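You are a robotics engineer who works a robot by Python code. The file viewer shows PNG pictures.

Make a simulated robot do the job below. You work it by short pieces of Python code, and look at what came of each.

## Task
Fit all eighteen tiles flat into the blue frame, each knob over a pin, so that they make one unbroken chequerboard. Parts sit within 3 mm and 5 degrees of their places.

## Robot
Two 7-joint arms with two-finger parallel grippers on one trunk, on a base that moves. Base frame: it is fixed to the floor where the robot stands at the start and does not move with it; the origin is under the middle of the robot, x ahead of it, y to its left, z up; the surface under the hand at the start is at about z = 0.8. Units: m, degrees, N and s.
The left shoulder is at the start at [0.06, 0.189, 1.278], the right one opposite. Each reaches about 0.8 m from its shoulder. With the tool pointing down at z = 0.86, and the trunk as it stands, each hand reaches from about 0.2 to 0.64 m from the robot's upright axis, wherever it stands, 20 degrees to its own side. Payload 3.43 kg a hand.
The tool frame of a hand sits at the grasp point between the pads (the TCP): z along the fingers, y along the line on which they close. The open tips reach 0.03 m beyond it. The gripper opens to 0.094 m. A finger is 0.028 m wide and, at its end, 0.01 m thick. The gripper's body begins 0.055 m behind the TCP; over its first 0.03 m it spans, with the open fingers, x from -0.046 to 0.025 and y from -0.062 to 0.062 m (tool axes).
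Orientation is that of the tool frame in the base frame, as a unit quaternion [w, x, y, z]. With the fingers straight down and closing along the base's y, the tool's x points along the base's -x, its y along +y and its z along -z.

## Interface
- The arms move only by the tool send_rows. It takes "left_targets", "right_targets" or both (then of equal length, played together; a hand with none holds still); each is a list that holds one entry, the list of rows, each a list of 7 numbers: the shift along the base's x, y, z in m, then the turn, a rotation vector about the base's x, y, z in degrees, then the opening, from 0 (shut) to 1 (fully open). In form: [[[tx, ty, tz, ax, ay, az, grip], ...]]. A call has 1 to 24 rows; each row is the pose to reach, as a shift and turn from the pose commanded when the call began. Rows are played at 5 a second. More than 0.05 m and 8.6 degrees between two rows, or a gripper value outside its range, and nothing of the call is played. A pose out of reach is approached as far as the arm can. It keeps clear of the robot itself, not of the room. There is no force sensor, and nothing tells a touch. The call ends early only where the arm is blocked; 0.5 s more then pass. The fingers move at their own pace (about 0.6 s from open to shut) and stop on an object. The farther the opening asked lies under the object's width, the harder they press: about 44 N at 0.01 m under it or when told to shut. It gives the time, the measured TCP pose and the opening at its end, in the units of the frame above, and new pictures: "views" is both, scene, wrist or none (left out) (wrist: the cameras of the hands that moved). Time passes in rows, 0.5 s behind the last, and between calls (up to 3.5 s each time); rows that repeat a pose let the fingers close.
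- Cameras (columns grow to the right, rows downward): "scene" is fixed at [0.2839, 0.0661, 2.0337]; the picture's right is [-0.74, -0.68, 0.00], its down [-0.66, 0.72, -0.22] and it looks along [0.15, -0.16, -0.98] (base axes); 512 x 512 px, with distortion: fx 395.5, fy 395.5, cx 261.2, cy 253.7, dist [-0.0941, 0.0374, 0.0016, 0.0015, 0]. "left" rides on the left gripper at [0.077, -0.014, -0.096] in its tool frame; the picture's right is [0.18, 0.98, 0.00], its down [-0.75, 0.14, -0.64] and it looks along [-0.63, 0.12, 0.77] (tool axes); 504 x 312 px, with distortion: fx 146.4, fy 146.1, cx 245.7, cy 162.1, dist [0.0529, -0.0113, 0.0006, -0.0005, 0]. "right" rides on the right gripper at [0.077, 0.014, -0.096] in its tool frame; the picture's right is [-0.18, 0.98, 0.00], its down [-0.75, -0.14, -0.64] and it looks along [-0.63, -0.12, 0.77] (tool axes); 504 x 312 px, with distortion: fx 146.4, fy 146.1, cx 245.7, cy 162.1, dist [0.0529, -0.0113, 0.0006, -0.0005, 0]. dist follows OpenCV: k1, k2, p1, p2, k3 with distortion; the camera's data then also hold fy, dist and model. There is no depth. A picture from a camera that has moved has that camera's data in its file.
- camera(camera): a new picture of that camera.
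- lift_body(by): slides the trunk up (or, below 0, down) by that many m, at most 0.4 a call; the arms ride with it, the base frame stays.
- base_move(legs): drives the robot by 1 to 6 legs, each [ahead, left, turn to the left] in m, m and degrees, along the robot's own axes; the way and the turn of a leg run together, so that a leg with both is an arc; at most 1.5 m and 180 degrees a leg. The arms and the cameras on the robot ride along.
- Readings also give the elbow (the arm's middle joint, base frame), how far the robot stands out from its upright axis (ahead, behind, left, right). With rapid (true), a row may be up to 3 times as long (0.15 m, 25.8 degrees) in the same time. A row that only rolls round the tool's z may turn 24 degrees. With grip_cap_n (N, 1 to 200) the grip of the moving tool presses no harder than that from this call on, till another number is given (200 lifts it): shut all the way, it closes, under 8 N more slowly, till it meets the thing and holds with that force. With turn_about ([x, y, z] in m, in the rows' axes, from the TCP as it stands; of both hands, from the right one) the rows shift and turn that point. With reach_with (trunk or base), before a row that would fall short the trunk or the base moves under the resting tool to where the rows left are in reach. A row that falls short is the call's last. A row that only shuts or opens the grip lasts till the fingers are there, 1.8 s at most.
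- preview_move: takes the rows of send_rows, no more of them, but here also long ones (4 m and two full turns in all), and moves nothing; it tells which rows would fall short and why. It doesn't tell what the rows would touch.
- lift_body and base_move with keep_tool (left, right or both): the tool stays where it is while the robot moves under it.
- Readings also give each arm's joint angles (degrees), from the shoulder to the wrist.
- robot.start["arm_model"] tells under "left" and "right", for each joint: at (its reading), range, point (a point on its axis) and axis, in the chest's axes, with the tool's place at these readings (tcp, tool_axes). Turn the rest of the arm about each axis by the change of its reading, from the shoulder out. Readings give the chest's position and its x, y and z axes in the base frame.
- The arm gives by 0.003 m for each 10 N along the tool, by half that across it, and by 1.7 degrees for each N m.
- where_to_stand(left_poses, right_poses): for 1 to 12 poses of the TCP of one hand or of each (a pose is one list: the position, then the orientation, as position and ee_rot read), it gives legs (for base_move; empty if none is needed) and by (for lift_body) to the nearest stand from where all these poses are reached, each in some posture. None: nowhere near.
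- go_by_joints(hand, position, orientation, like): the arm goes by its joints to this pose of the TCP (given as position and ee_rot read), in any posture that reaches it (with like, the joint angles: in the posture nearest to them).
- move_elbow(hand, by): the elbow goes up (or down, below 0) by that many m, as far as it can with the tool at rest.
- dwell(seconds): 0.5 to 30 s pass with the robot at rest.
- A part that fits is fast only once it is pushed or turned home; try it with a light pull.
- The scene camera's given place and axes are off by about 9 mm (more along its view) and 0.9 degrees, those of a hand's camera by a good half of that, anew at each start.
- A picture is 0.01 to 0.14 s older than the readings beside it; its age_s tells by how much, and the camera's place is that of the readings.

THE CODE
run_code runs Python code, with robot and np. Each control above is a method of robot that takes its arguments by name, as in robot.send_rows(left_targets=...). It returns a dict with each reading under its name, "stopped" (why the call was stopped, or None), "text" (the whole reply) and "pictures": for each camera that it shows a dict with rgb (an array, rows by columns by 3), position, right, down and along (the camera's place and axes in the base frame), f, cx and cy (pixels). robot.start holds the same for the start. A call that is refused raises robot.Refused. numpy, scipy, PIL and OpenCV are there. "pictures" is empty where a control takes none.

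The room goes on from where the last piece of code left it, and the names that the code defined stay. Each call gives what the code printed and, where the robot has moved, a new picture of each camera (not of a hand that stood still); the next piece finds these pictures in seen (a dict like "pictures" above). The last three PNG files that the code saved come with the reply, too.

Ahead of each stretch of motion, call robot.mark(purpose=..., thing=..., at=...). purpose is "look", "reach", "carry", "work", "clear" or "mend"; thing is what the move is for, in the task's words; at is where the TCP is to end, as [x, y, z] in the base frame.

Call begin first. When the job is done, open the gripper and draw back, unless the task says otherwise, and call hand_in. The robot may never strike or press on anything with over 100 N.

Request:
begin()

```text
The code runs in /workdir/runs/start0.
time: 0.0
left_position: [0.3561, 0.3907, 1.0765]
left_ee_rot: [-0.001, 0.0, 1.0, -0.001]
left_finger_gap: 0.0941
left_joint angles: [34.5, 24.0, 22.3, 106.6, 0.0, 27.1, -34.5]
left_elbow: [0.2265, 0.3028, 1.5051]
right_position: [0.2846, -0.4681, 1.0473]
right_ee_rot: [-0.001, -0.001, 1.0, 0.0]
right_finger_gap: 0.094
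right_joint angles: [51.4, 29.4, 21.2, 107.1, 0.0, 22.3, -51.4]
right_elbow: [0.1993, -0.3635, 1.4932]
trunk travel left (down, up): [-0.85, 0.14]
robot x, y, heading: [0.0007, -0.0008, -0.2]
stands out: [0.41, 0.23, 0.453, 0.53]
chest position: [0.0014, -0.0002, 1.2761]
chest axes: [[1.0, 0.0, -0.0011], [0.0, 1.0, 0.0003], [0.0011, -0.0003, 1.0]]
at 0 s; pictures: scene, right, left
```

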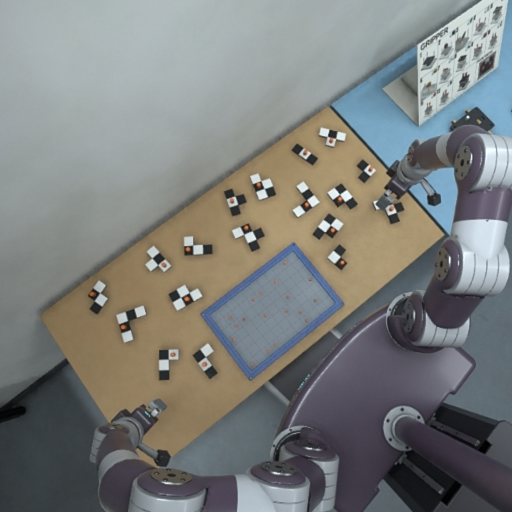

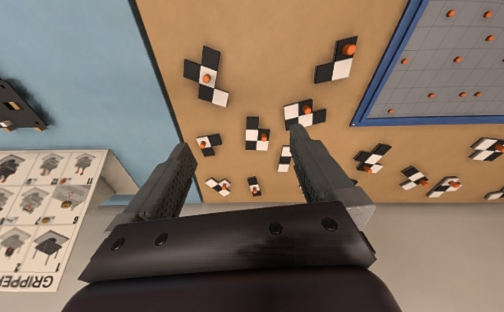

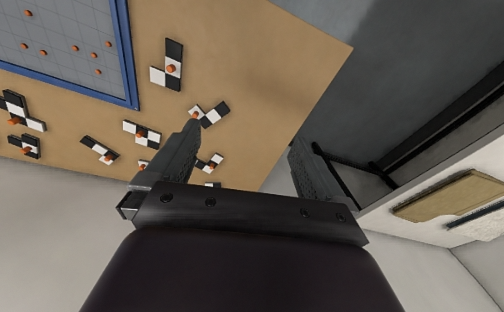

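```python
import numpy as np, cv2, os
from PIL import Image
print(robot.start.keys())
for k,v in robot.start.items():
    if k not in('pictures','text'): print(k, v)
for k,p in robot.start['pictures'].items():
    print(k,{a:(b if a!='rgb' else b.shape) for a,b in p.items()})
S=robot.start['pictures']
im=S['scene']['rgb']
Image.fromarray(im[90:420,40:460]).resize((1680,1320),Image.BICUBIC).save('scene_big.png')
Image.fromarray(S['right']['rgb']).resize((1512,936),Image.BICUBIC).save('r_big.png')
Image.fromarray(S['left']['rgb']).resize((1512,936),Image.BICUBIC).save('l_big.png')
print(os.listdir('.'))
```

```text
dict_keys(['stopped', 'text', 'time', 'left_position', 'left_ee_rot', 'left_finger_gap', 'left_joint angles', 'left_elbow', 'right_position', 'right_ee_rot', 'right_finger_gap', 'right_joint angles', 'right_elbow', 'trunk travel left (down, up)', 'robot x, y, heading', 'stands out', 'chest position', 'chest axes', 'pictures', 'arm_model'])
stopped None
time 0.0
left_position [0.3561, 0.3907, 1.0765]
left_ee_rot [-0.001, 0.0, 1.0, -0.001]
left_finger_gap 0.0941
left_joint angles [34.5, 24.0, 22.3, 106.6, 0.0, 27.1, -34.5]
left_elbow [0.2265, 0.3028, 1.5051]
right_position [0.2846, -0.4681, 1.0473]
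right_ee_rot [-0.001, -0.001, 1.0, 0.0]
right_finger_gap 0.094
right_joint angles [51.4, 29.4, 21.2, 107.1, 0.0, 22.3, -51.4]
right_elbow [0.1993, -0.3635, 1.4932]
trunk travel left (down, up) [-0.85, 0.14]
robot x, y, heading [0.0007, -0.0008, -0.2]
stands out [0.41, 0.23, 0.453, 0.53]
chest position [0.0014, -0.0002, 1.2761]
chest axes [[1.0, 0.0, -0.0011], [0.0, 1.0, 0.0003], [0.0011, -0.0003, 1.0]]
arm_model {'left': {'at': [34.53, 23.97, 22.32, 106.61, 0.0, 27.1, -34.53], 'range': [[-129.0, 129.0], [-18.0, 155.0], [-26.0, 95.0], [2.0, 147.0], [-164.0, 164.0], [-115.0, 55.0], [-172.0, 172.0]], 'point': [[0.0587, 0.1892, -0.0996], [0.0585, 0.1892, 0.0004], [0.1115, 0.2258, 0.1455], [0.2257, 0.3044, 0.2303], [0.2837, 0.3443, 0.1691], [0.3529, 0.3917, 0.0055], [0.353, 0.3917, -0.0645]], 'axis': [[-0.0011, 0.0003, 1.0], [-0.5668, 0.8238, -0.0009], [-0.5668, 0.8238, -0.0009], [-0.5668, 0.8238, -0.0009], [-0.3764, -0.258, 0.8898], [-0.5668, 0.8239, -0.0009], [-0.0013, 0.0002, 1.0]], 'slides': [False, False, False, False, False, False, False], 'tcp': [0.3532, 0.3917, -0.1995], 'tool_axes': [[-1.0, 0.0, -0.0013], [0.0, 1.0, -0.0002], [0.0013, -0.0002, -1.0]]}, 'right': {'at': [51.41, 29.4, 21.22, 107.1, -0.01, 22.28, -51.41], 'range': [[-129.0, 129.0], [-18.0, 155.0], [-26.0, 95.0], [2.0, 147.0], [-164.0, 164.0], [-115.0, 55.0], [-172.0, 172.0]], 'point': [[0.0587, -0.1885, -0.0995], [0.0585, -0.1885, 0.0005], [0.107, -0.2494, 0.1389], [0.1972, -0.3625, 0.213], [0.2377, -0.4132, 0.1461], [0.2814, -0.4678, -0.0241], [0.2815, -0.4678, -0.0941]], 'axis': [[0.0011, -0.0003, -1.0], [0.7817, 0.6237, 0.0007], [0.7817, 0.6237, 0.0007], [0.7817, 0.6237, 0.0007], [0.2375, -0.2966, -0.925], [0.7816, 0.6238, 0.0007], [0.001, -0.0002, -1.0]], 'slides': [False, False, False, False, False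, False, False], 'tcp': [0.2816, -0.4678, -0.2291], 'tool_axes': [[-1.0, -0.0002, -0.001], [-0.0002, 1.0, -0.0002], [0.001, -0.0002, -1.0]]}}
scene {'position': array([0.2839, 0.0661, 2.0337]), 'right': array([-0.7378, -0.675 ,  0.    ]), 'down': array([-0.6585,  0.7198, -0.2196]), 'along': array([ 0.1482, -0.162 , -0.9756]), 'f': 395.5, 'cx': 261.2, 'cy': 253.7, 'fy': 395.5, 'dist': array([-0.0941,  0.0374,  0.0016,  0.0015,  0.    ]), 'model': 'radial', 'age_s': 0.057, 'rgb': (512, 512, 3)}
right {'position': array([ 0.2079, -0.4546,  1.1435]), 'right': array([ 1.845e-01,  9.828e-01, -7.000e-04]), 'down': array([ 0.7544, -0.1412,  0.641 ]), 'along': array([ 0.6299, -0.1187, -0.7675]), 'f': 146.4, 'cx': 245.7, 'cy': 162.1, 'fy': 146.1, 'dist': array([ 0.0529, -0.0113,  0.0006, -0.0005,  0.    ]), 'model': 'radial', 'age_s': 0.036, 'rgb': (312, 504, 3)}
left {'position': array([0.279 , 0.3768, 1.1721]), 'right': array([-1.831e-01,  9.831e-01,  6.000e-04]), 'down': array([0.7547, 0.1402, 0.6409]), 'along': array([ 0.63  ,  0.1177, -0.7676]), 'f': 146.4, 'cx': 245.7, 'cy': 162.1, 'fy': 146.1, 'dist': array([ 0.0529, -0.0113,  0.0006, -0.0005,  0.    ]), 'model': 'radial', 'age_s': 0.024, 'rgb': (312, 504, 3)}
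['now.json', '.link', 'r_big.png', '.new', '.mark', '.shown', 'printed.txt', 'scene_big.png', 'pics', 'l_big.png']
at 0 s; pictures: scene_big.png, r_big.png, l_big.png
```

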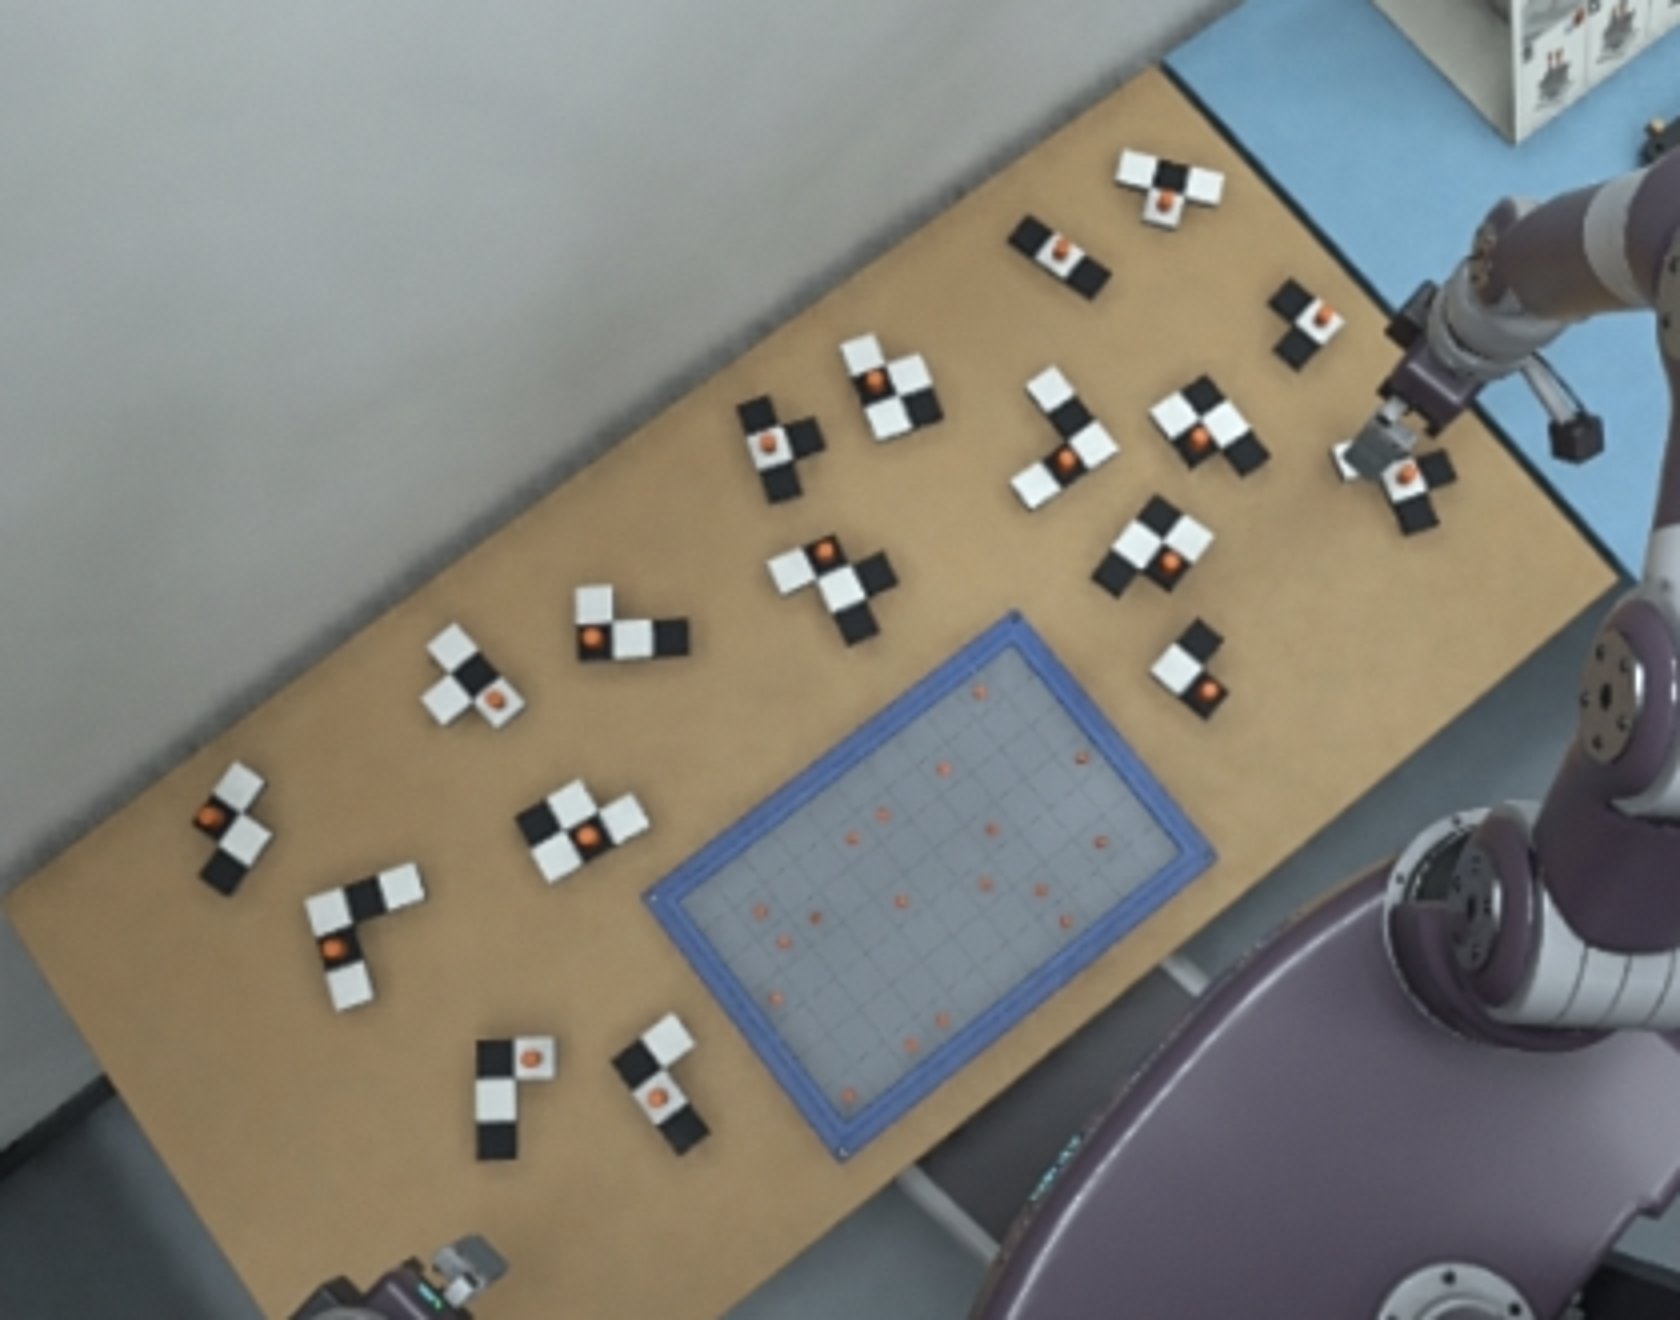

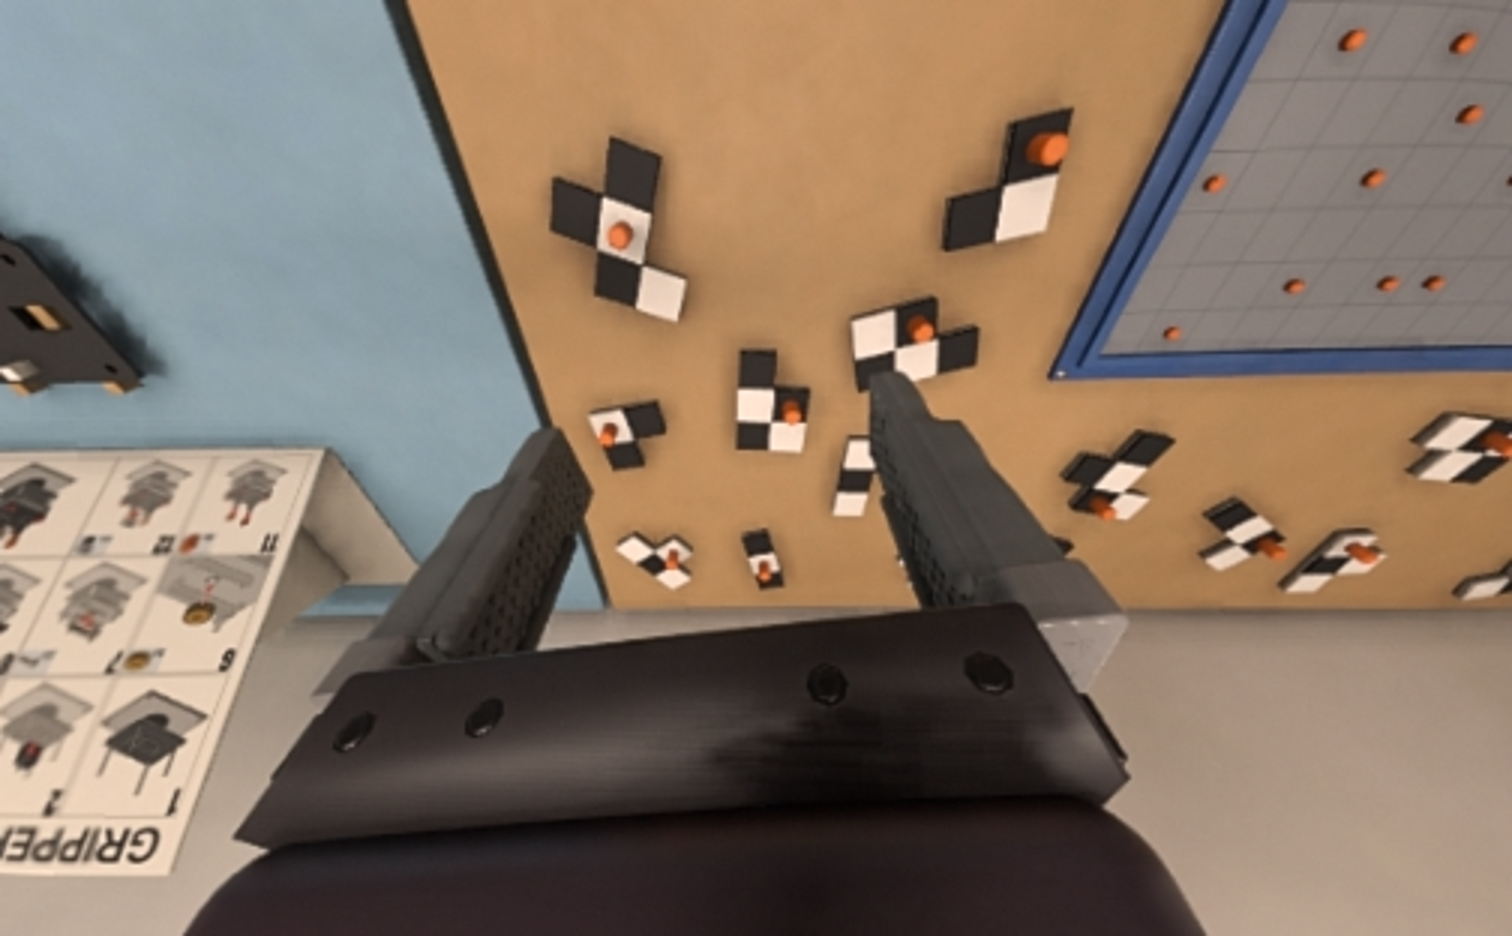

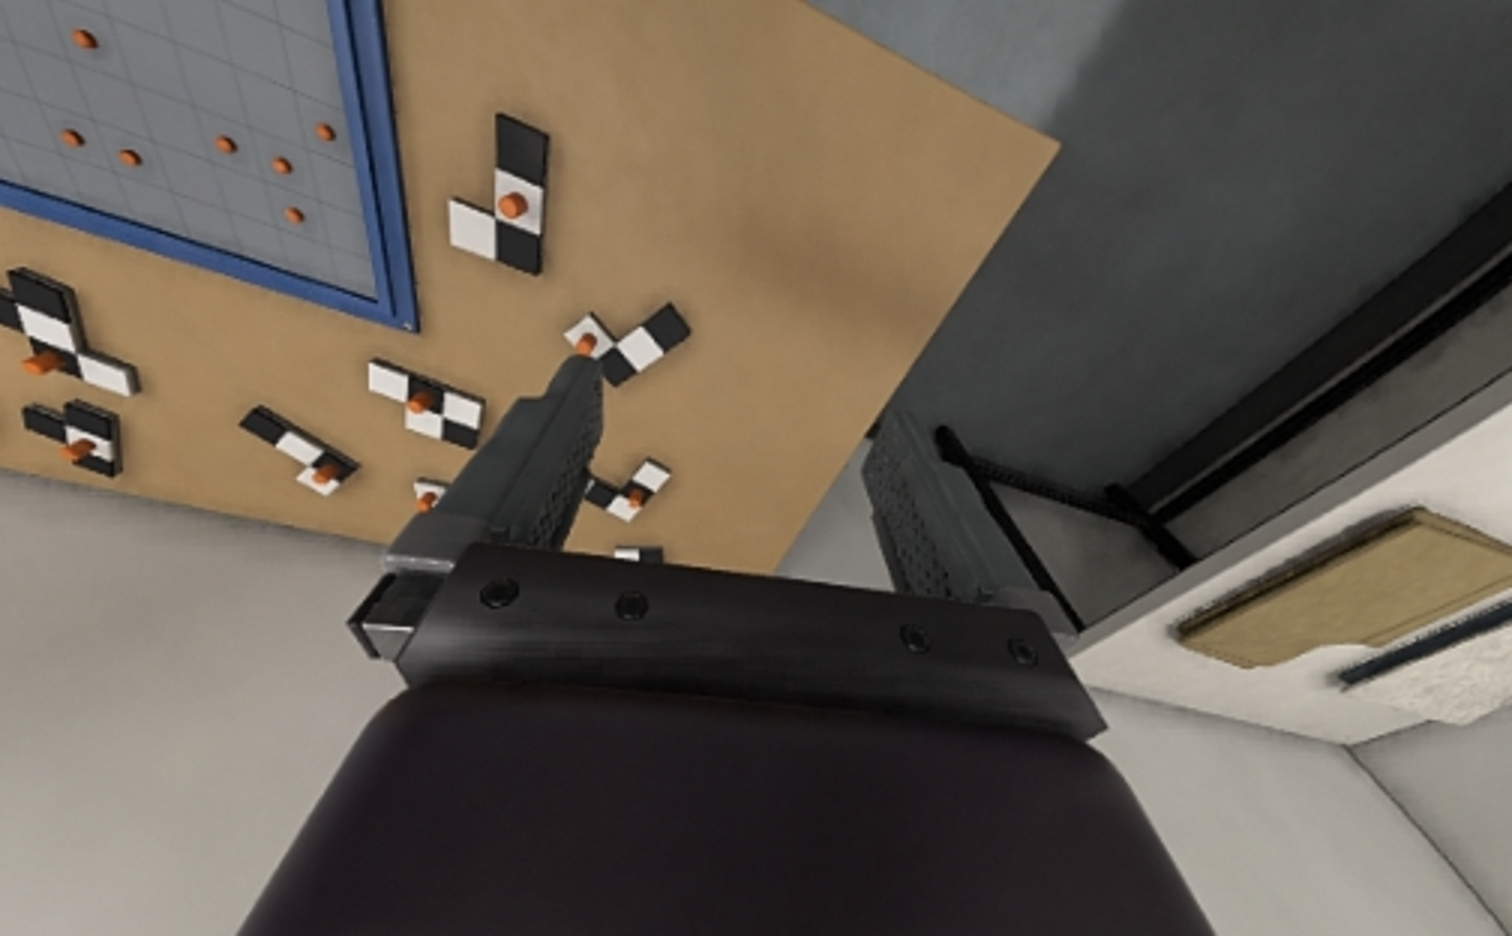

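```python
from scipy.spatial.transform import Rotation as Rot
def camR(p):
    R=np.array([p['right'],p['down'],p['along']],float)
    u,s,vt=np.linalg.svd(R); return u@vt
def proj(p,X):
    X=np.asarray(X,float); c=(X-p['position'])@camR(p).T
    x=c[...,0]/c[...,2]; y=c[...,1]/c[...,2]
    k1,k2,p1,p2,k3=p['dist']; r2=x*x+y*y
    d=1+k1*r2+k2*r2*r2+k3*r2**3
    xd=x*d+2*p1*x*y+p2*(r2+2*x*x); yd=y*d+p1*(r2+2*y*y)+2*p2*x*y
    uv=np.stack([p['f']*xd+p['cx'],p['fy']*yd+p['cy']],-1)
    bad=(c[...,2]<=0.005)|(r2>5.0)
    uv[bad]=-1000
    return uv
def ray(p,uv):
    uv=np.asarray(uv,float); xd=(uv[...,0]-p['cx'])/p['f']; yd=(uv[...,1]-p['cy'])/p['fy']
    x=xd.copy();y=yd.copy(); k1,k2,p1,p2,k3=p['dist']
    for i in range(40):
        r2=x*x+y*y; d=1+k1*r2+k2*r2*r2+k3*r2**3
        x=(xd-(2*p1*x*y+p2*(r2+2*x*x)))/d; y=(yd-(p1*(r2+2*y*y)+2*p2*x*y))/d
    return np.stack([x,y,np.ones_like(x)],-1)@camR(p)
def onz(p,uv,z):
    r=ray(p,uv); t=(z-p['position'][2])/r[...,2]
    return p['position']+r*t[...,None]
def topview(p,z,x0,x1,y0,y1,res=0.001,interp=cv2.INTER_CUBIC):
    # image: up=+x, right=-y
    xs=np.arange(x1,x0,-res); ys=np.arange(y1,y0,-res)
    X=np.stack(list(np.meshgrid(xs,ys,indexing='ij'))+[np.full((len(xs),len(ys)),z)],-1)
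    uv=proj(p,X).astype(np.float32)
    return cv2.remap(p['rgb'],uv[...,0],uv[...,1],interp)
def grid(im,x1,y1,res,step=0.05):
    im=im.copy(); H,W=im.shape[:2]
    for x in np.arange(np.floor(x1/step)*step,x1-H*res,-step):
        r=int(round((x1-x)/res)); cv2.line(im,(0,r),(12,r),(255,255,0),1); cv2.putText(im,'%.2f'%x,(14,r+4),0,0.4,(255,255,0),1)
    for y in np.arange(np.floor(y1/step)*step,y1-W*res,-step):
        c=int(round((y1-y)/res)); cv2.line(im,(c,0),(c,12),(255,255,0),1); cv2.putText(im,'%.2f'%y,(c-16,24),0,0.4,(255,255,0),1)
    return im
# average several scene pictures
ims=[robot.camera(camera='scene')['pictures']['scene']['rgb'].astype(float) for i in range(4)]
print([np.abs(i-ims[0]).mean() for i in ims])
for k in S:
    t=topview(S[k],0.805,0.15,0.85,-0.65,0.55,0.0007)
    Image.fromarray(grid(t,0.85,0.55,0.0007)).save(f'top_{k}.png')
```

```text
[np.float64(0.0), np.float64(0.8470840454101562), np.float64(0.8438847859700521), np.float64(0.8469060262044271)]
at 0 s; pictures: top_scene.png, top_right.png, top_left.png
```

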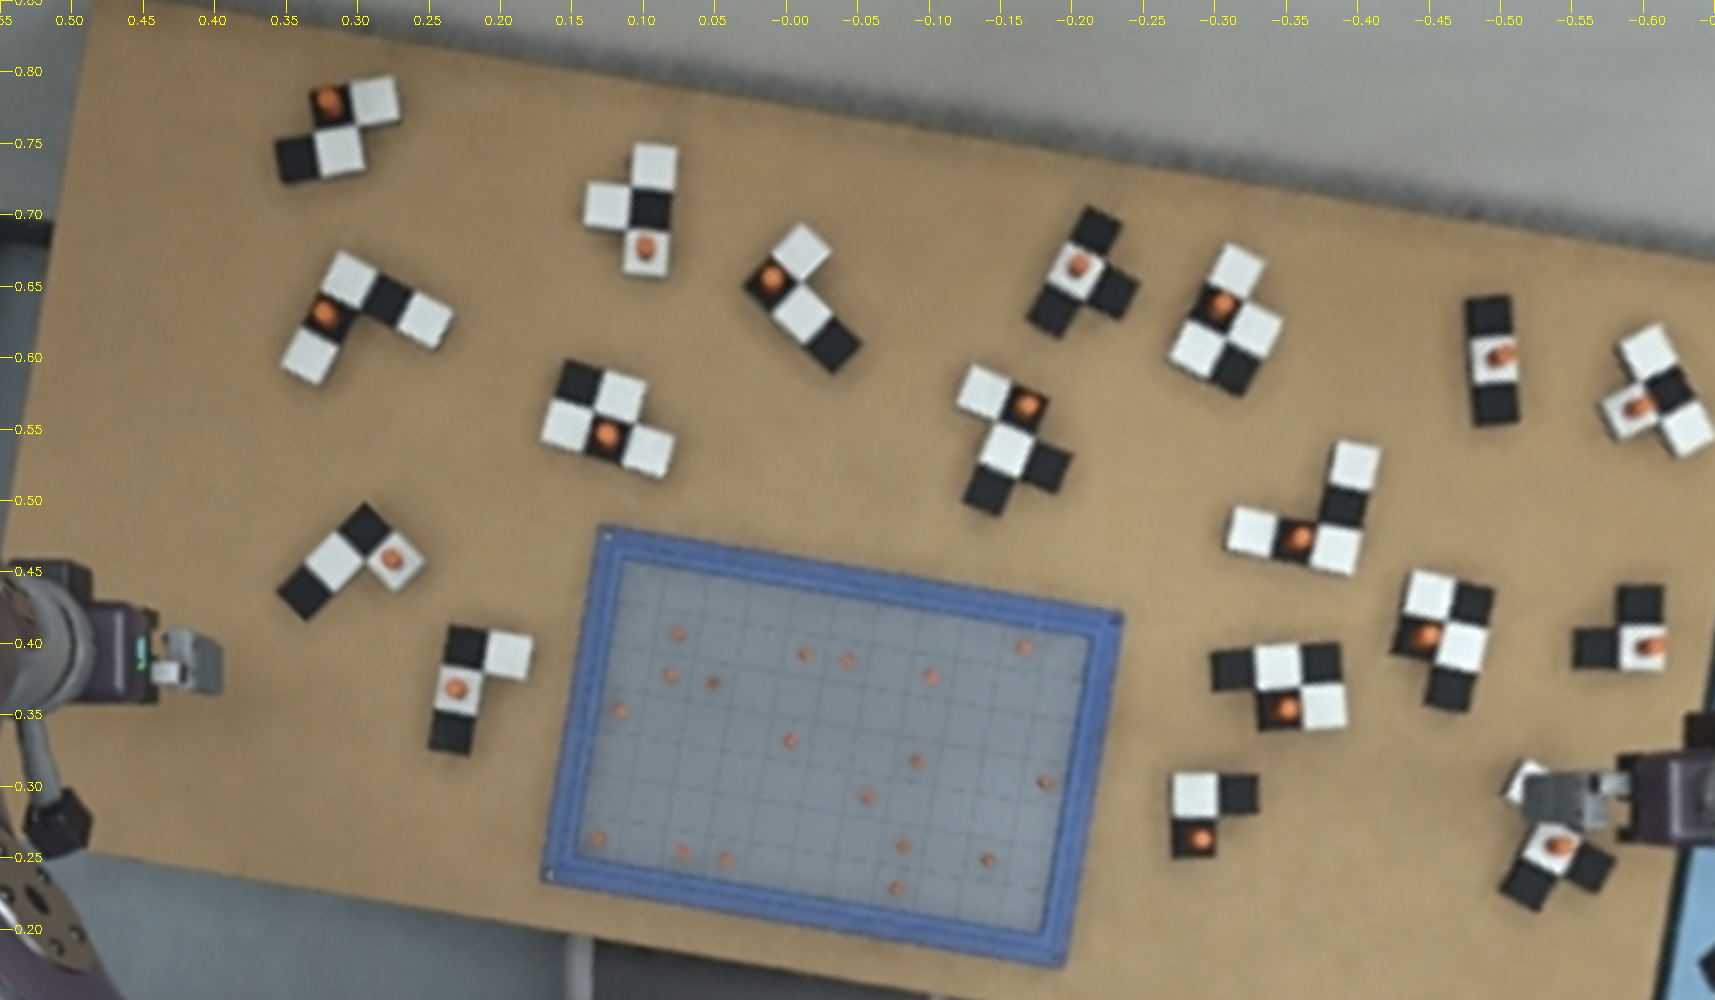

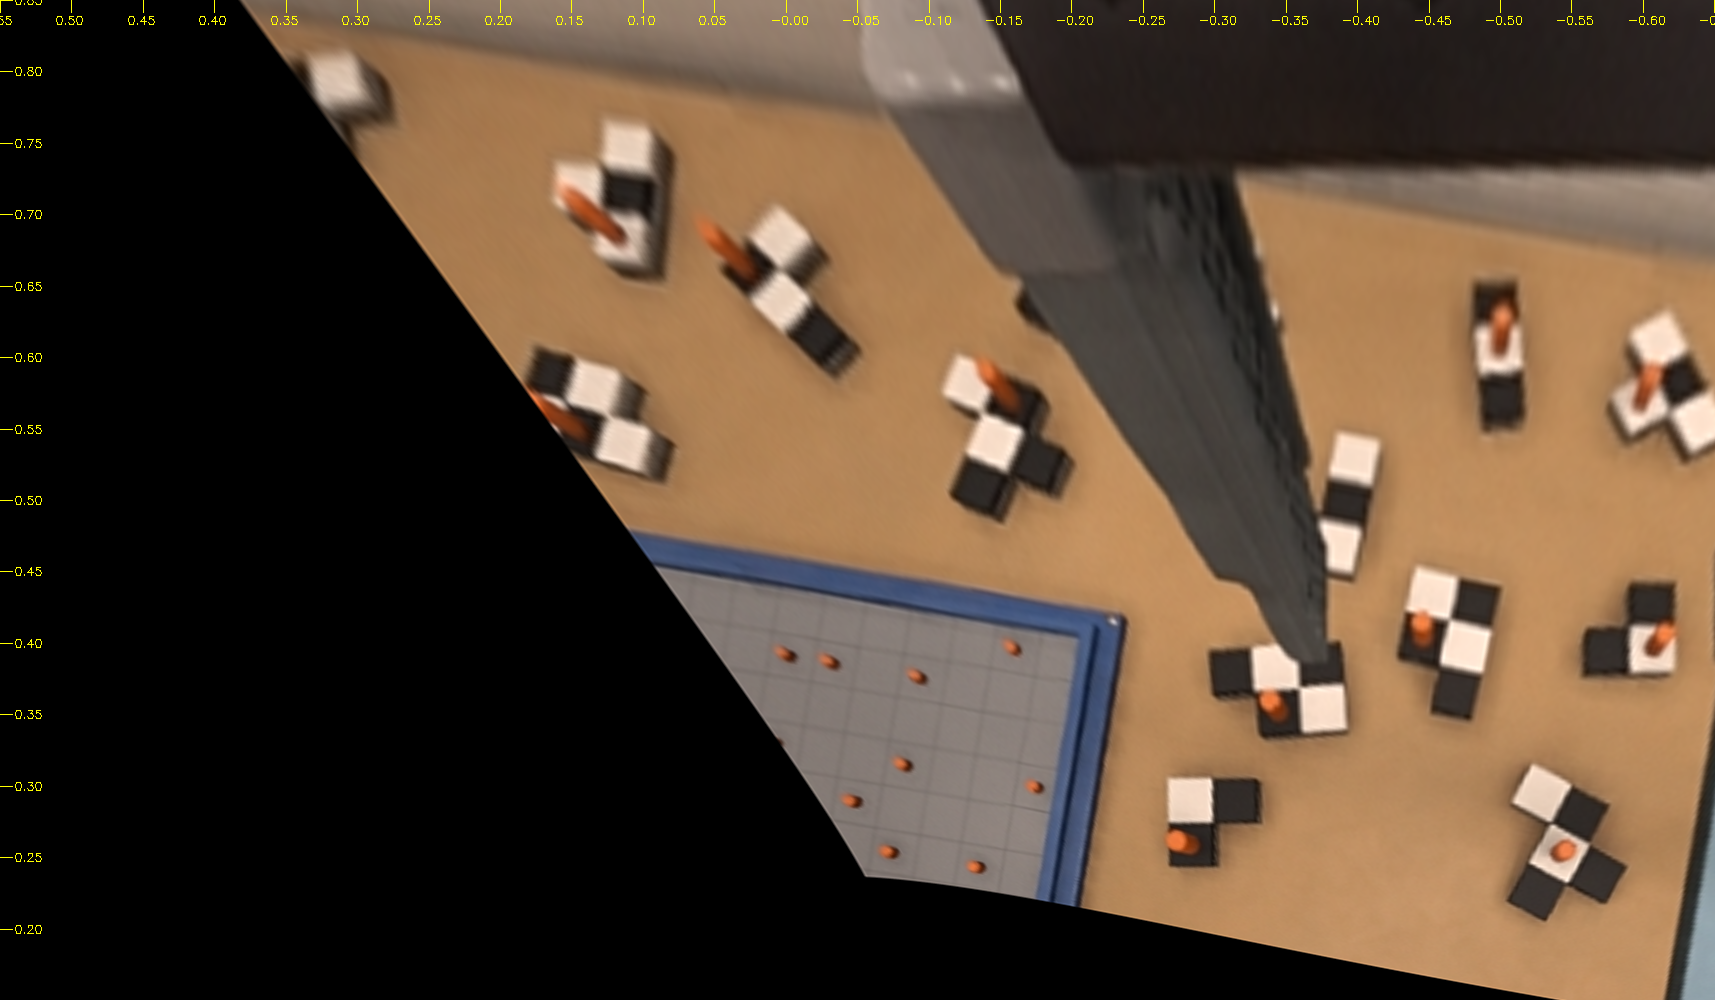

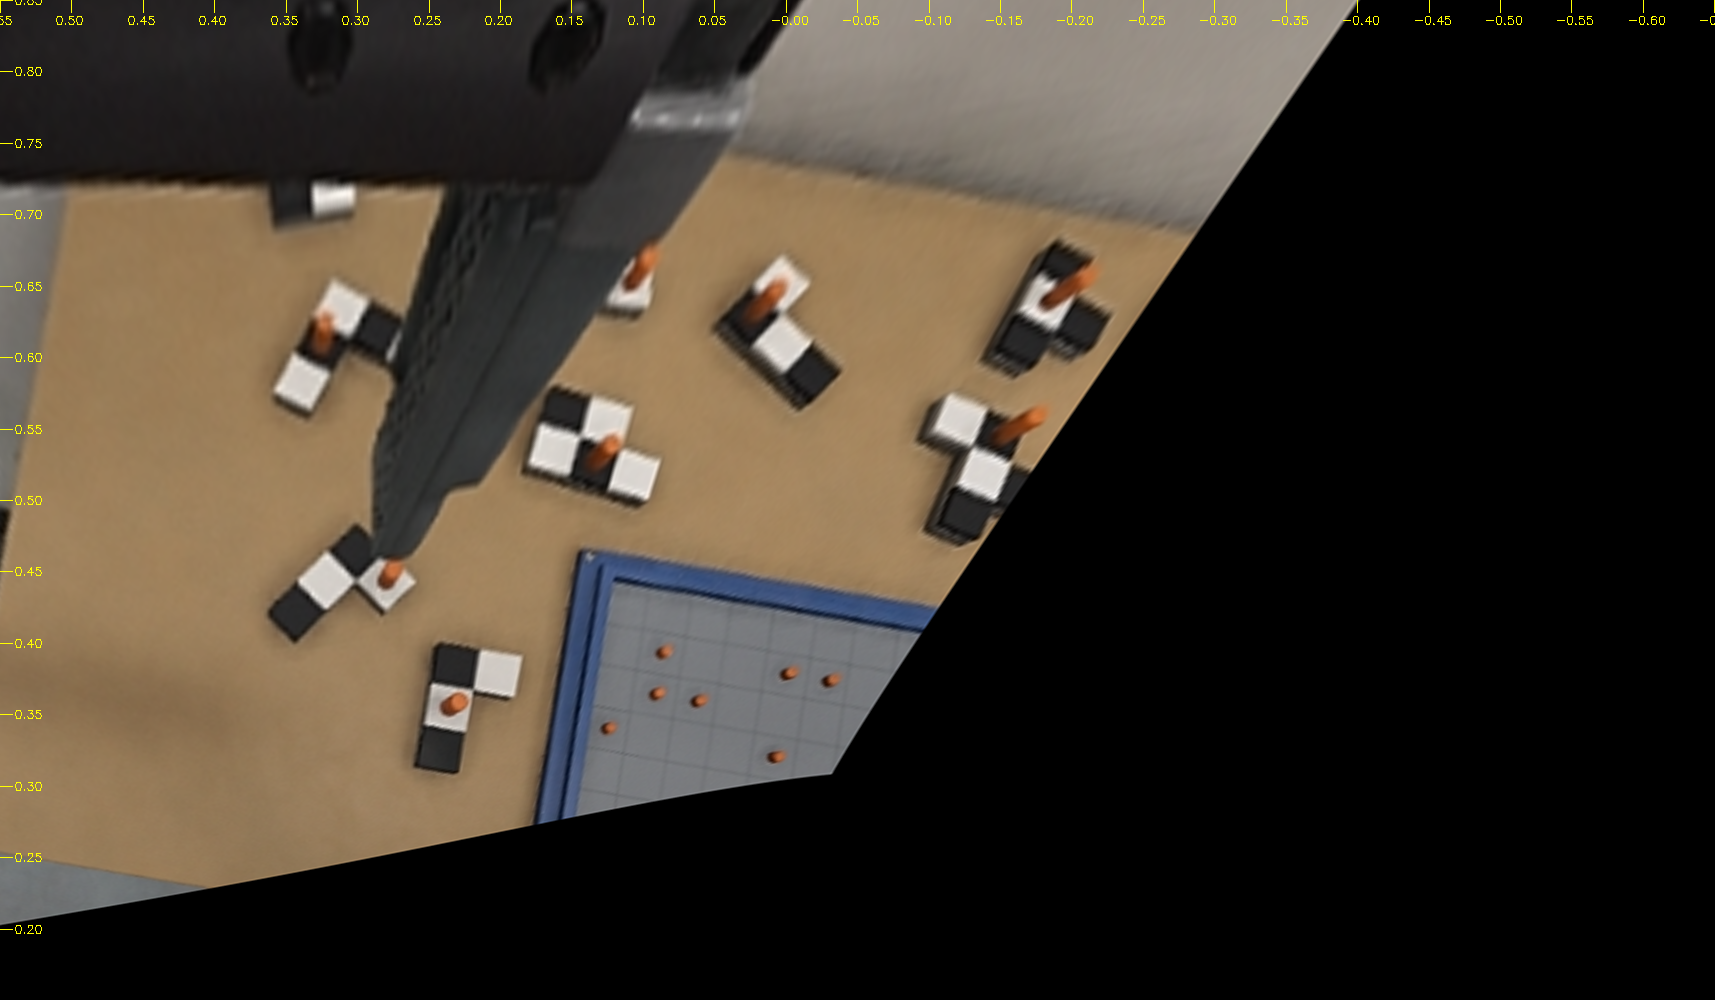

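```python
def px2xy(c,r): return np.array([0.85-r*0.0007,0.55-c*0.0007])
pp=[(677,634),(670,675),(713,683),(620,710),(805,654),(847,661),(931,677),(1024,648),(790,741),(916,761),(867,797),(1045,782),(598,839),(683,852),(725,860),(903,846),(987,860),(896,889)]
BL,BR,TL=px2xy(574,855),px2xy(1040,935),px2xy(622,560)
# frame axes: a = depth (0..6, away from robot), b = to the left (0..10)
A=np.stack([(TL-BL)/7,(BL-BR)/11],1)
pins=[]
for c,r in pp:
    g=np.linalg.solve(A,px2xy(c,r)-BR)-0.5
    pins.append(tuple(int(v) for v in np.round(g))); print(np.round(g,2),end=' ')
print(); print(pins, np.linalg.norm(A,axis=0))
# tiles: cell centres in the top picture, knob cell first, knob cell colour
T={
'S':([(329,104),(374,100),(339,151),(296,160)],'k'),
'V1':([(329,317),(310,357),(348,278),(387,299),(426,320)],'k'),
'T1':([(647,252),(650,209),(654,166),(607,205)],'w'),
'L1':([(772,284),(801,251),(802,314),(833,345)],'k'),
'P1':([(608,440),(649,451),(567,426),(579,384),(620,396)],'k'),
'L2':([(395,561),(365,530),(334,561),(304,592)],'w'),
'L3':([(458,690),(451,733),(465,647),(508,655)],'w'),
'T2':([(1075,272),(1097,232),(1053,311),(1113,294)],'w'),
'P2':([(1216,308),(1237,270),(1196,349),(1235,370),(1255,329)],'k'),
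'F1':([(1024,409),(985,391),(1007,450),(988,491),(1047,469)],'k'),
'I':([(1493,360),(1489,317),(1496,404)],'w'),
'T3':([(1629,411),(1667,390),(1648,352),(1688,429)],'w'),
'V2':([(1294,539),(1252,531),(1336,549),(1345,507),(1354,465)],'k'),
'P3':([(1419,636),(1429,595),(1471,604),(1461,646),(1450,689)],'k'),
'C1':([(1642,647),(1640,605),(1596,649)],'w'),
'P4':([(1279,710),(1323,707),(1320,664),(1277,666),(1234,670)],'k'),
'C2':([(1194,837),(1194,795),(1238,794)],'k'),
'F2':([(1558,850),(1536,892),(1599,873),(1580,813),(1541,792)],'w'),
}
tiles={}
for n,(c,col) in T.items():
    P=np.array([px2xy(*q) for q in c]); d=P-P[0]
    e=min(d[1:],key=np.linalg.norm); th=np.arctan2(e[1],e[0]); th=(th+np.pi/4)%(np.pi/2)-np.pi/4
    for it in range(2):
        R=np.array([[np.cos(th),-np.sin(th)],[np.sin(th),np.cos(th)]])
        g=d@R/0.03; gi=np.round(g)
        a=gi-gi.mean(0); b=P-P.mean(0)
        th=np.arctan2((a[:,0]*b[:,1]-a[:,1]*b[:,0]).sum(),(a*b).sum())
    R=np.array([[np.cos(th),-np.sin(th)],[np.sin(th),np.cos(th)]])
    xy=P.mean(0)-R@gi.mean(0)*0.03
    tiles[n]=dict(cells=[tuple(int(v) for v in q) for q in gi],col=col,xy=xy,th=th)
    print(n,tiles[n]['cells'],col,xy.round(3),round(np.degrees(th),1),np.abs(g-gi).max().round(2))
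def rotc(c,k):
    for i in range(k%4): c=[(-b,a) for a,b in c]
    return c
pinset=set(pins)
sols=[]
for par in (0,1):
    opts={}
    for n,t in tiles.items():
        o=[]
        for p in pins:
            if ((p[0]+p[1])%2==par)!=(t['col']=='k'): continue
            for k in range(4):
                cs=[(p[0]+a,p[1]+b) for a,b in rotc(t['cells'],k)]
                if all(0<=a<7 and 0<=b<11 for a,b in cs) and not any(q in pinset for q in cs[1:]):
                    o.append((p,k,frozenset(cs)))
        opts[n]=o
    def rec(free,left,cur):
        if not left: sols.append((par,dict(cur))); return
        cand=[(n,o) for n in left for o in opts[n] if o[2]<=free]
        best=None
        for c in free:
            l=[x for x in cand if c in x[1][2]]
            if best is None or len(l)<len(best): best=l
            if not l: return
        for n,o in best:
            rec(free-o[2],left-{n},cur+[(n,o)])
    rec(frozenset((a,b) for a in range(7) for b in range(11)),frozenset(tiles),[])
print(len(sols))
seenl=set()
for par,s in sols:
    key=frozenset(o[2] for o in s.values())
    if key in seenl: continue
    seenl.add(key); print(par)
    for a in range(6,-1,-1):
        print(' '.join([ (n+('*' if (a,b) in pinset else '')).ljust(3) for b in range(10,-1,-1) for n,o in s.items() if (a,b) in o[2]]))
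```

```text
[5.01 8.96] [4.04 8.97] [4.02 7.95] [3.03 9.99] [5.06 5.95] [5.06 4.96] [5.02 2.97] [6.06 0.94] [2.99 5.97] [3.03 3.  ] [2.   3.99] [ 3.05 -0.04] [-0.04 10.01] [0.   8.01] [-0.02  7.01] [1.01 2.98] [1.02 1.  ] [-0.01  2.98] 
[(5, 9), (4, 9), (4, 8), (3, 10), (5, 6), (5, 5), (5, 3), (6, 1), (3, 6), (3, 3), (2, 4), (3, 0), (0, 10), (0, 8), (0, 7), (1, 3), (1, 1), (0, 3)] [0.02988796 0.03008836]
S [(0, 0), (0, -1), (-1, 0), (-1, 1)] k [0.775 0.319] 11.2 0.13
V1 [(0, 0), (-1, 0), (1, 0), (1, -1), (1, -2)] k [0.628 0.319] -27.2 0.04
T1 [(0, 0), (1, 0), (2, 0), (1, 1)] w [0.674 0.097] -4.8 0.02
L1 [(0, 0), (1, 0), (0, -1), (0, -2)] k [0.651 0.01 ] -44.5 0.06
P1 [(0, 0), (0, -1), (0, 1), (1, 1), (1, 0)] k [0.543 0.125] -16.8 0.06
L2 [(0, 0), (1, 0), (1, 1), (1, 2)] w [0.457 0.274] 45.3 0.02
L3 [(0, 0), (-1, 0), (1, 0), (1, -1)] w [0.367 0.229] -9.6 0.02
T2 [(0, 0), (1, 0), (-1, 0), (0, -1)] w [ 0.66  -0.203] -29.5 0.07
P2 [(0, 0), (1, 0), (-1, 0), (-1, -1), (0, -1)] k [ 0.633 -0.302] -27.5 0.08
F1 [(0, 0), (0, 1), (-1, 0), (-2, 0), (-1, -1)] k [ 0.562 -0.167] -24.5 0.09
I [(0, 0), (1, 0), (-1, 0)] w [ 0.598 -0.495] 4.6 0.03
T3 [(0, 0), (0, -1), (1, -1), (-1, -1)] w [ 0.563 -0.591] 27.6 0.03
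V2 [(0, 0), (0, 1), (0, -1), (1, -1), (2, -1)] k [ 0.472 -0.356] -12.2 0.02
P3 [(0, 0), (1, 0), (1, -1), (0, -1), (-1, -1)] k [ 0.405 -0.443] -13.7 0.03
C1 [(0, 0), (1, 0), (0, 1)] w [ 0.397 -0.598] 1.3 0.07
P4 [(0, 0), (0, -1), (1, -1), (1, 0), (1, 1)] k [ 0.353 -0.346] 3.7 0.03
C2 [(0, 0), (1, 0), (1, -1)] k [ 0.264 -0.286] 0.0 0.03
F2 [(0, 0), (-1, 0), (0, -1), (1, 0), (1, 1)] w [ 0.254 -0.541] -28.6 0.11
2
0
P3  P3  P3  T3  T3  T3  P4  L1  L3  L3* L3 
P3  P3* P1  P1  T3* P4* P4  L1* L1  L1  L3 
C1  C1* P1* P1  F2  P4  P4  V1  V1  V1  T2 
L2* C1  P1  F2  F2* F2  F1  V1* V2  T2  T2*
L2  L2  L2  F2  F1  F1  F1* V1  V2  P2  T2 
C2  C2  S   S   T1  F1  V2  V2* V2  P2* P2 
C2* S   S*  T1* T1  T1  I   I*  I   P2  P2
at 0 s; pictures: none, as the robot has not moved
```

```python
sol=sols[0][1]
def avgcam(c,n=6):
    ps=[robot.camera(camera=c)['pictures'][c] for i in range(n)]
    p=dict(ps[0]); p['rgbf']=np.mean([q['rgb'].astype(np.float32) for q in ps],0); p['rgb']=np.clip(p['rgbf']+0.5,0,255).astype(np.uint8)
    return p
r=robot.camera(camera='left'); print(r['text'])
P0={c:avgcam(c) for c in ('scene','left','right')}
def zoom(im,x0,y0,x1,y1,s): return np.array(Image.fromarray(im[y0:y1,x0:x1]).resize(((x1-x0)*s,(y1-y0)*s),Image.LANCZOS))
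a=zoom(P0['left']['rgb'],0,0,200,170,7); Image.fromarray(a).save('a.png')
a=zoom(P0['right']['rgb'],270,0,504,180,6); Image.fromarray(a).save('b.png')
def Rz(d): return Rot.from_euler('z',d,degrees=True).as_matrix()
R0=np.diag([-1.,1,-1])
def quat(R): q=Rot.from_matrix(R).as_quat(); return [float(q[3]),float(q[0]),float(q[1]),float(q[2])]
fth=np.degrees(np.arctan2(-A[0,1],A[1,1])); print(fth)
for n,t in tiles.items():
    p,k,_=sol[n]; tgt=BR+A@(np.array(p)+0.5); d=(fth+90*k-np.degrees(t['th'])+180)%360-180
    t['pin']=p;t['k']=k
    h='left' if t['xy'][1]>-0.05 else 'right'
    w=robot.where_to_stand(**{h+'_poses':[[*map(float,t['xy']),0.845]+quat(R0)]})
    print(n,t['xy'].round(3),p,tgt.round(3),round(d),h,w['text'][:150].replace('\n',' | '))
```

```text
taken
-9.74122852839483
S [0.775 0.319] (0, 8) [0.254 0.072] 159 left legs: [[0.225, 0.075, 0.0], [0.0, 0.0, -15.0]] | by: -0.1
V1 [0.628 0.319] (3, 3) [ 0.317 -0.091] 18 left legs: [[0.15, 0.0, 0.0]] | by: -0.1
T1 [0.674 0.097] (0, 7) [0.248 0.042] -95 left legs: [[0.15, 0.0, 0.0]] | by: -0.2
L1 [0.651 0.01 ] (5, 3) [ 0.376 -0.101] 35 left legs: [[0.15, -0.075, 0.0]] | by: -0.1
P1 [0.543 0.125] (4, 8) [0.372 0.052] -83 left legs: [[0.075, 0.0, 0.0]] | by: 0.0
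L2 [0.457 0.274] (3, 10) [0.352 0.117] 125 left legs: [] | by: 0.0
L3 [0.367 0.229] (6, 1) [ 0.395 -0.165] -90 left legs: [] | by: 0.0
T2 [ 0.66  -0.203] (3, 0) [ 0.301 -0.18 ] -160 right legs: [[0.15, 0.0, 0.0]] | by: -0.1
P2 [ 0.633 -0.302] (1, 1) [ 0.247 -0.141] 18 right legs: [[0.15, 0.0, 0.0]] | by: -0.1
F1 [ 0.562 -0.167] (2, 4) [ 0.292 -0.057] -75 right legs: [[0.075, 0.0, 0.0]] | by: -0.1
I [ 0.598 -0.495] (0, 3) [ 0.228 -0.077] 76 right legs: [[0.15, -0.075, 0.0]] | by: -0.1
T3 [ 0.563 -0.591] (5, 6) [ 0.391 -0.012] 53 right legs: [[0.15, -0.15, 0.0]] | by: -0.1
V2 [ 0.472 -0.356] (1, 3) [ 0.258 -0.081] 2 right legs: [] | by: -0.1
P3 [ 0.405 -0.443] (5, 9) [0.406 0.077] 94 right legs: [] | by: -0.1
C1 [ 0.397 -0.598] (4, 9) [0.377 0.082] 79 right legs: [[0.075, -0.075, 0.0]] | by: -0.1
P4 [ 0.353 -0.346] (5, 5) [ 0.386 -0.041] -103 right legs: [] | by: 0.0
C2 [ 0.264 -0.286] (0, 10) [0.264 0.131] -10 right legs: [] | by: 0.0
F2 [ 0.254 -0.541] (3, 6) [ 0.332 -0.002] 109 right legs: [] | by: 0.0
at 0 s; pictures: scene, a.png, b.png
```

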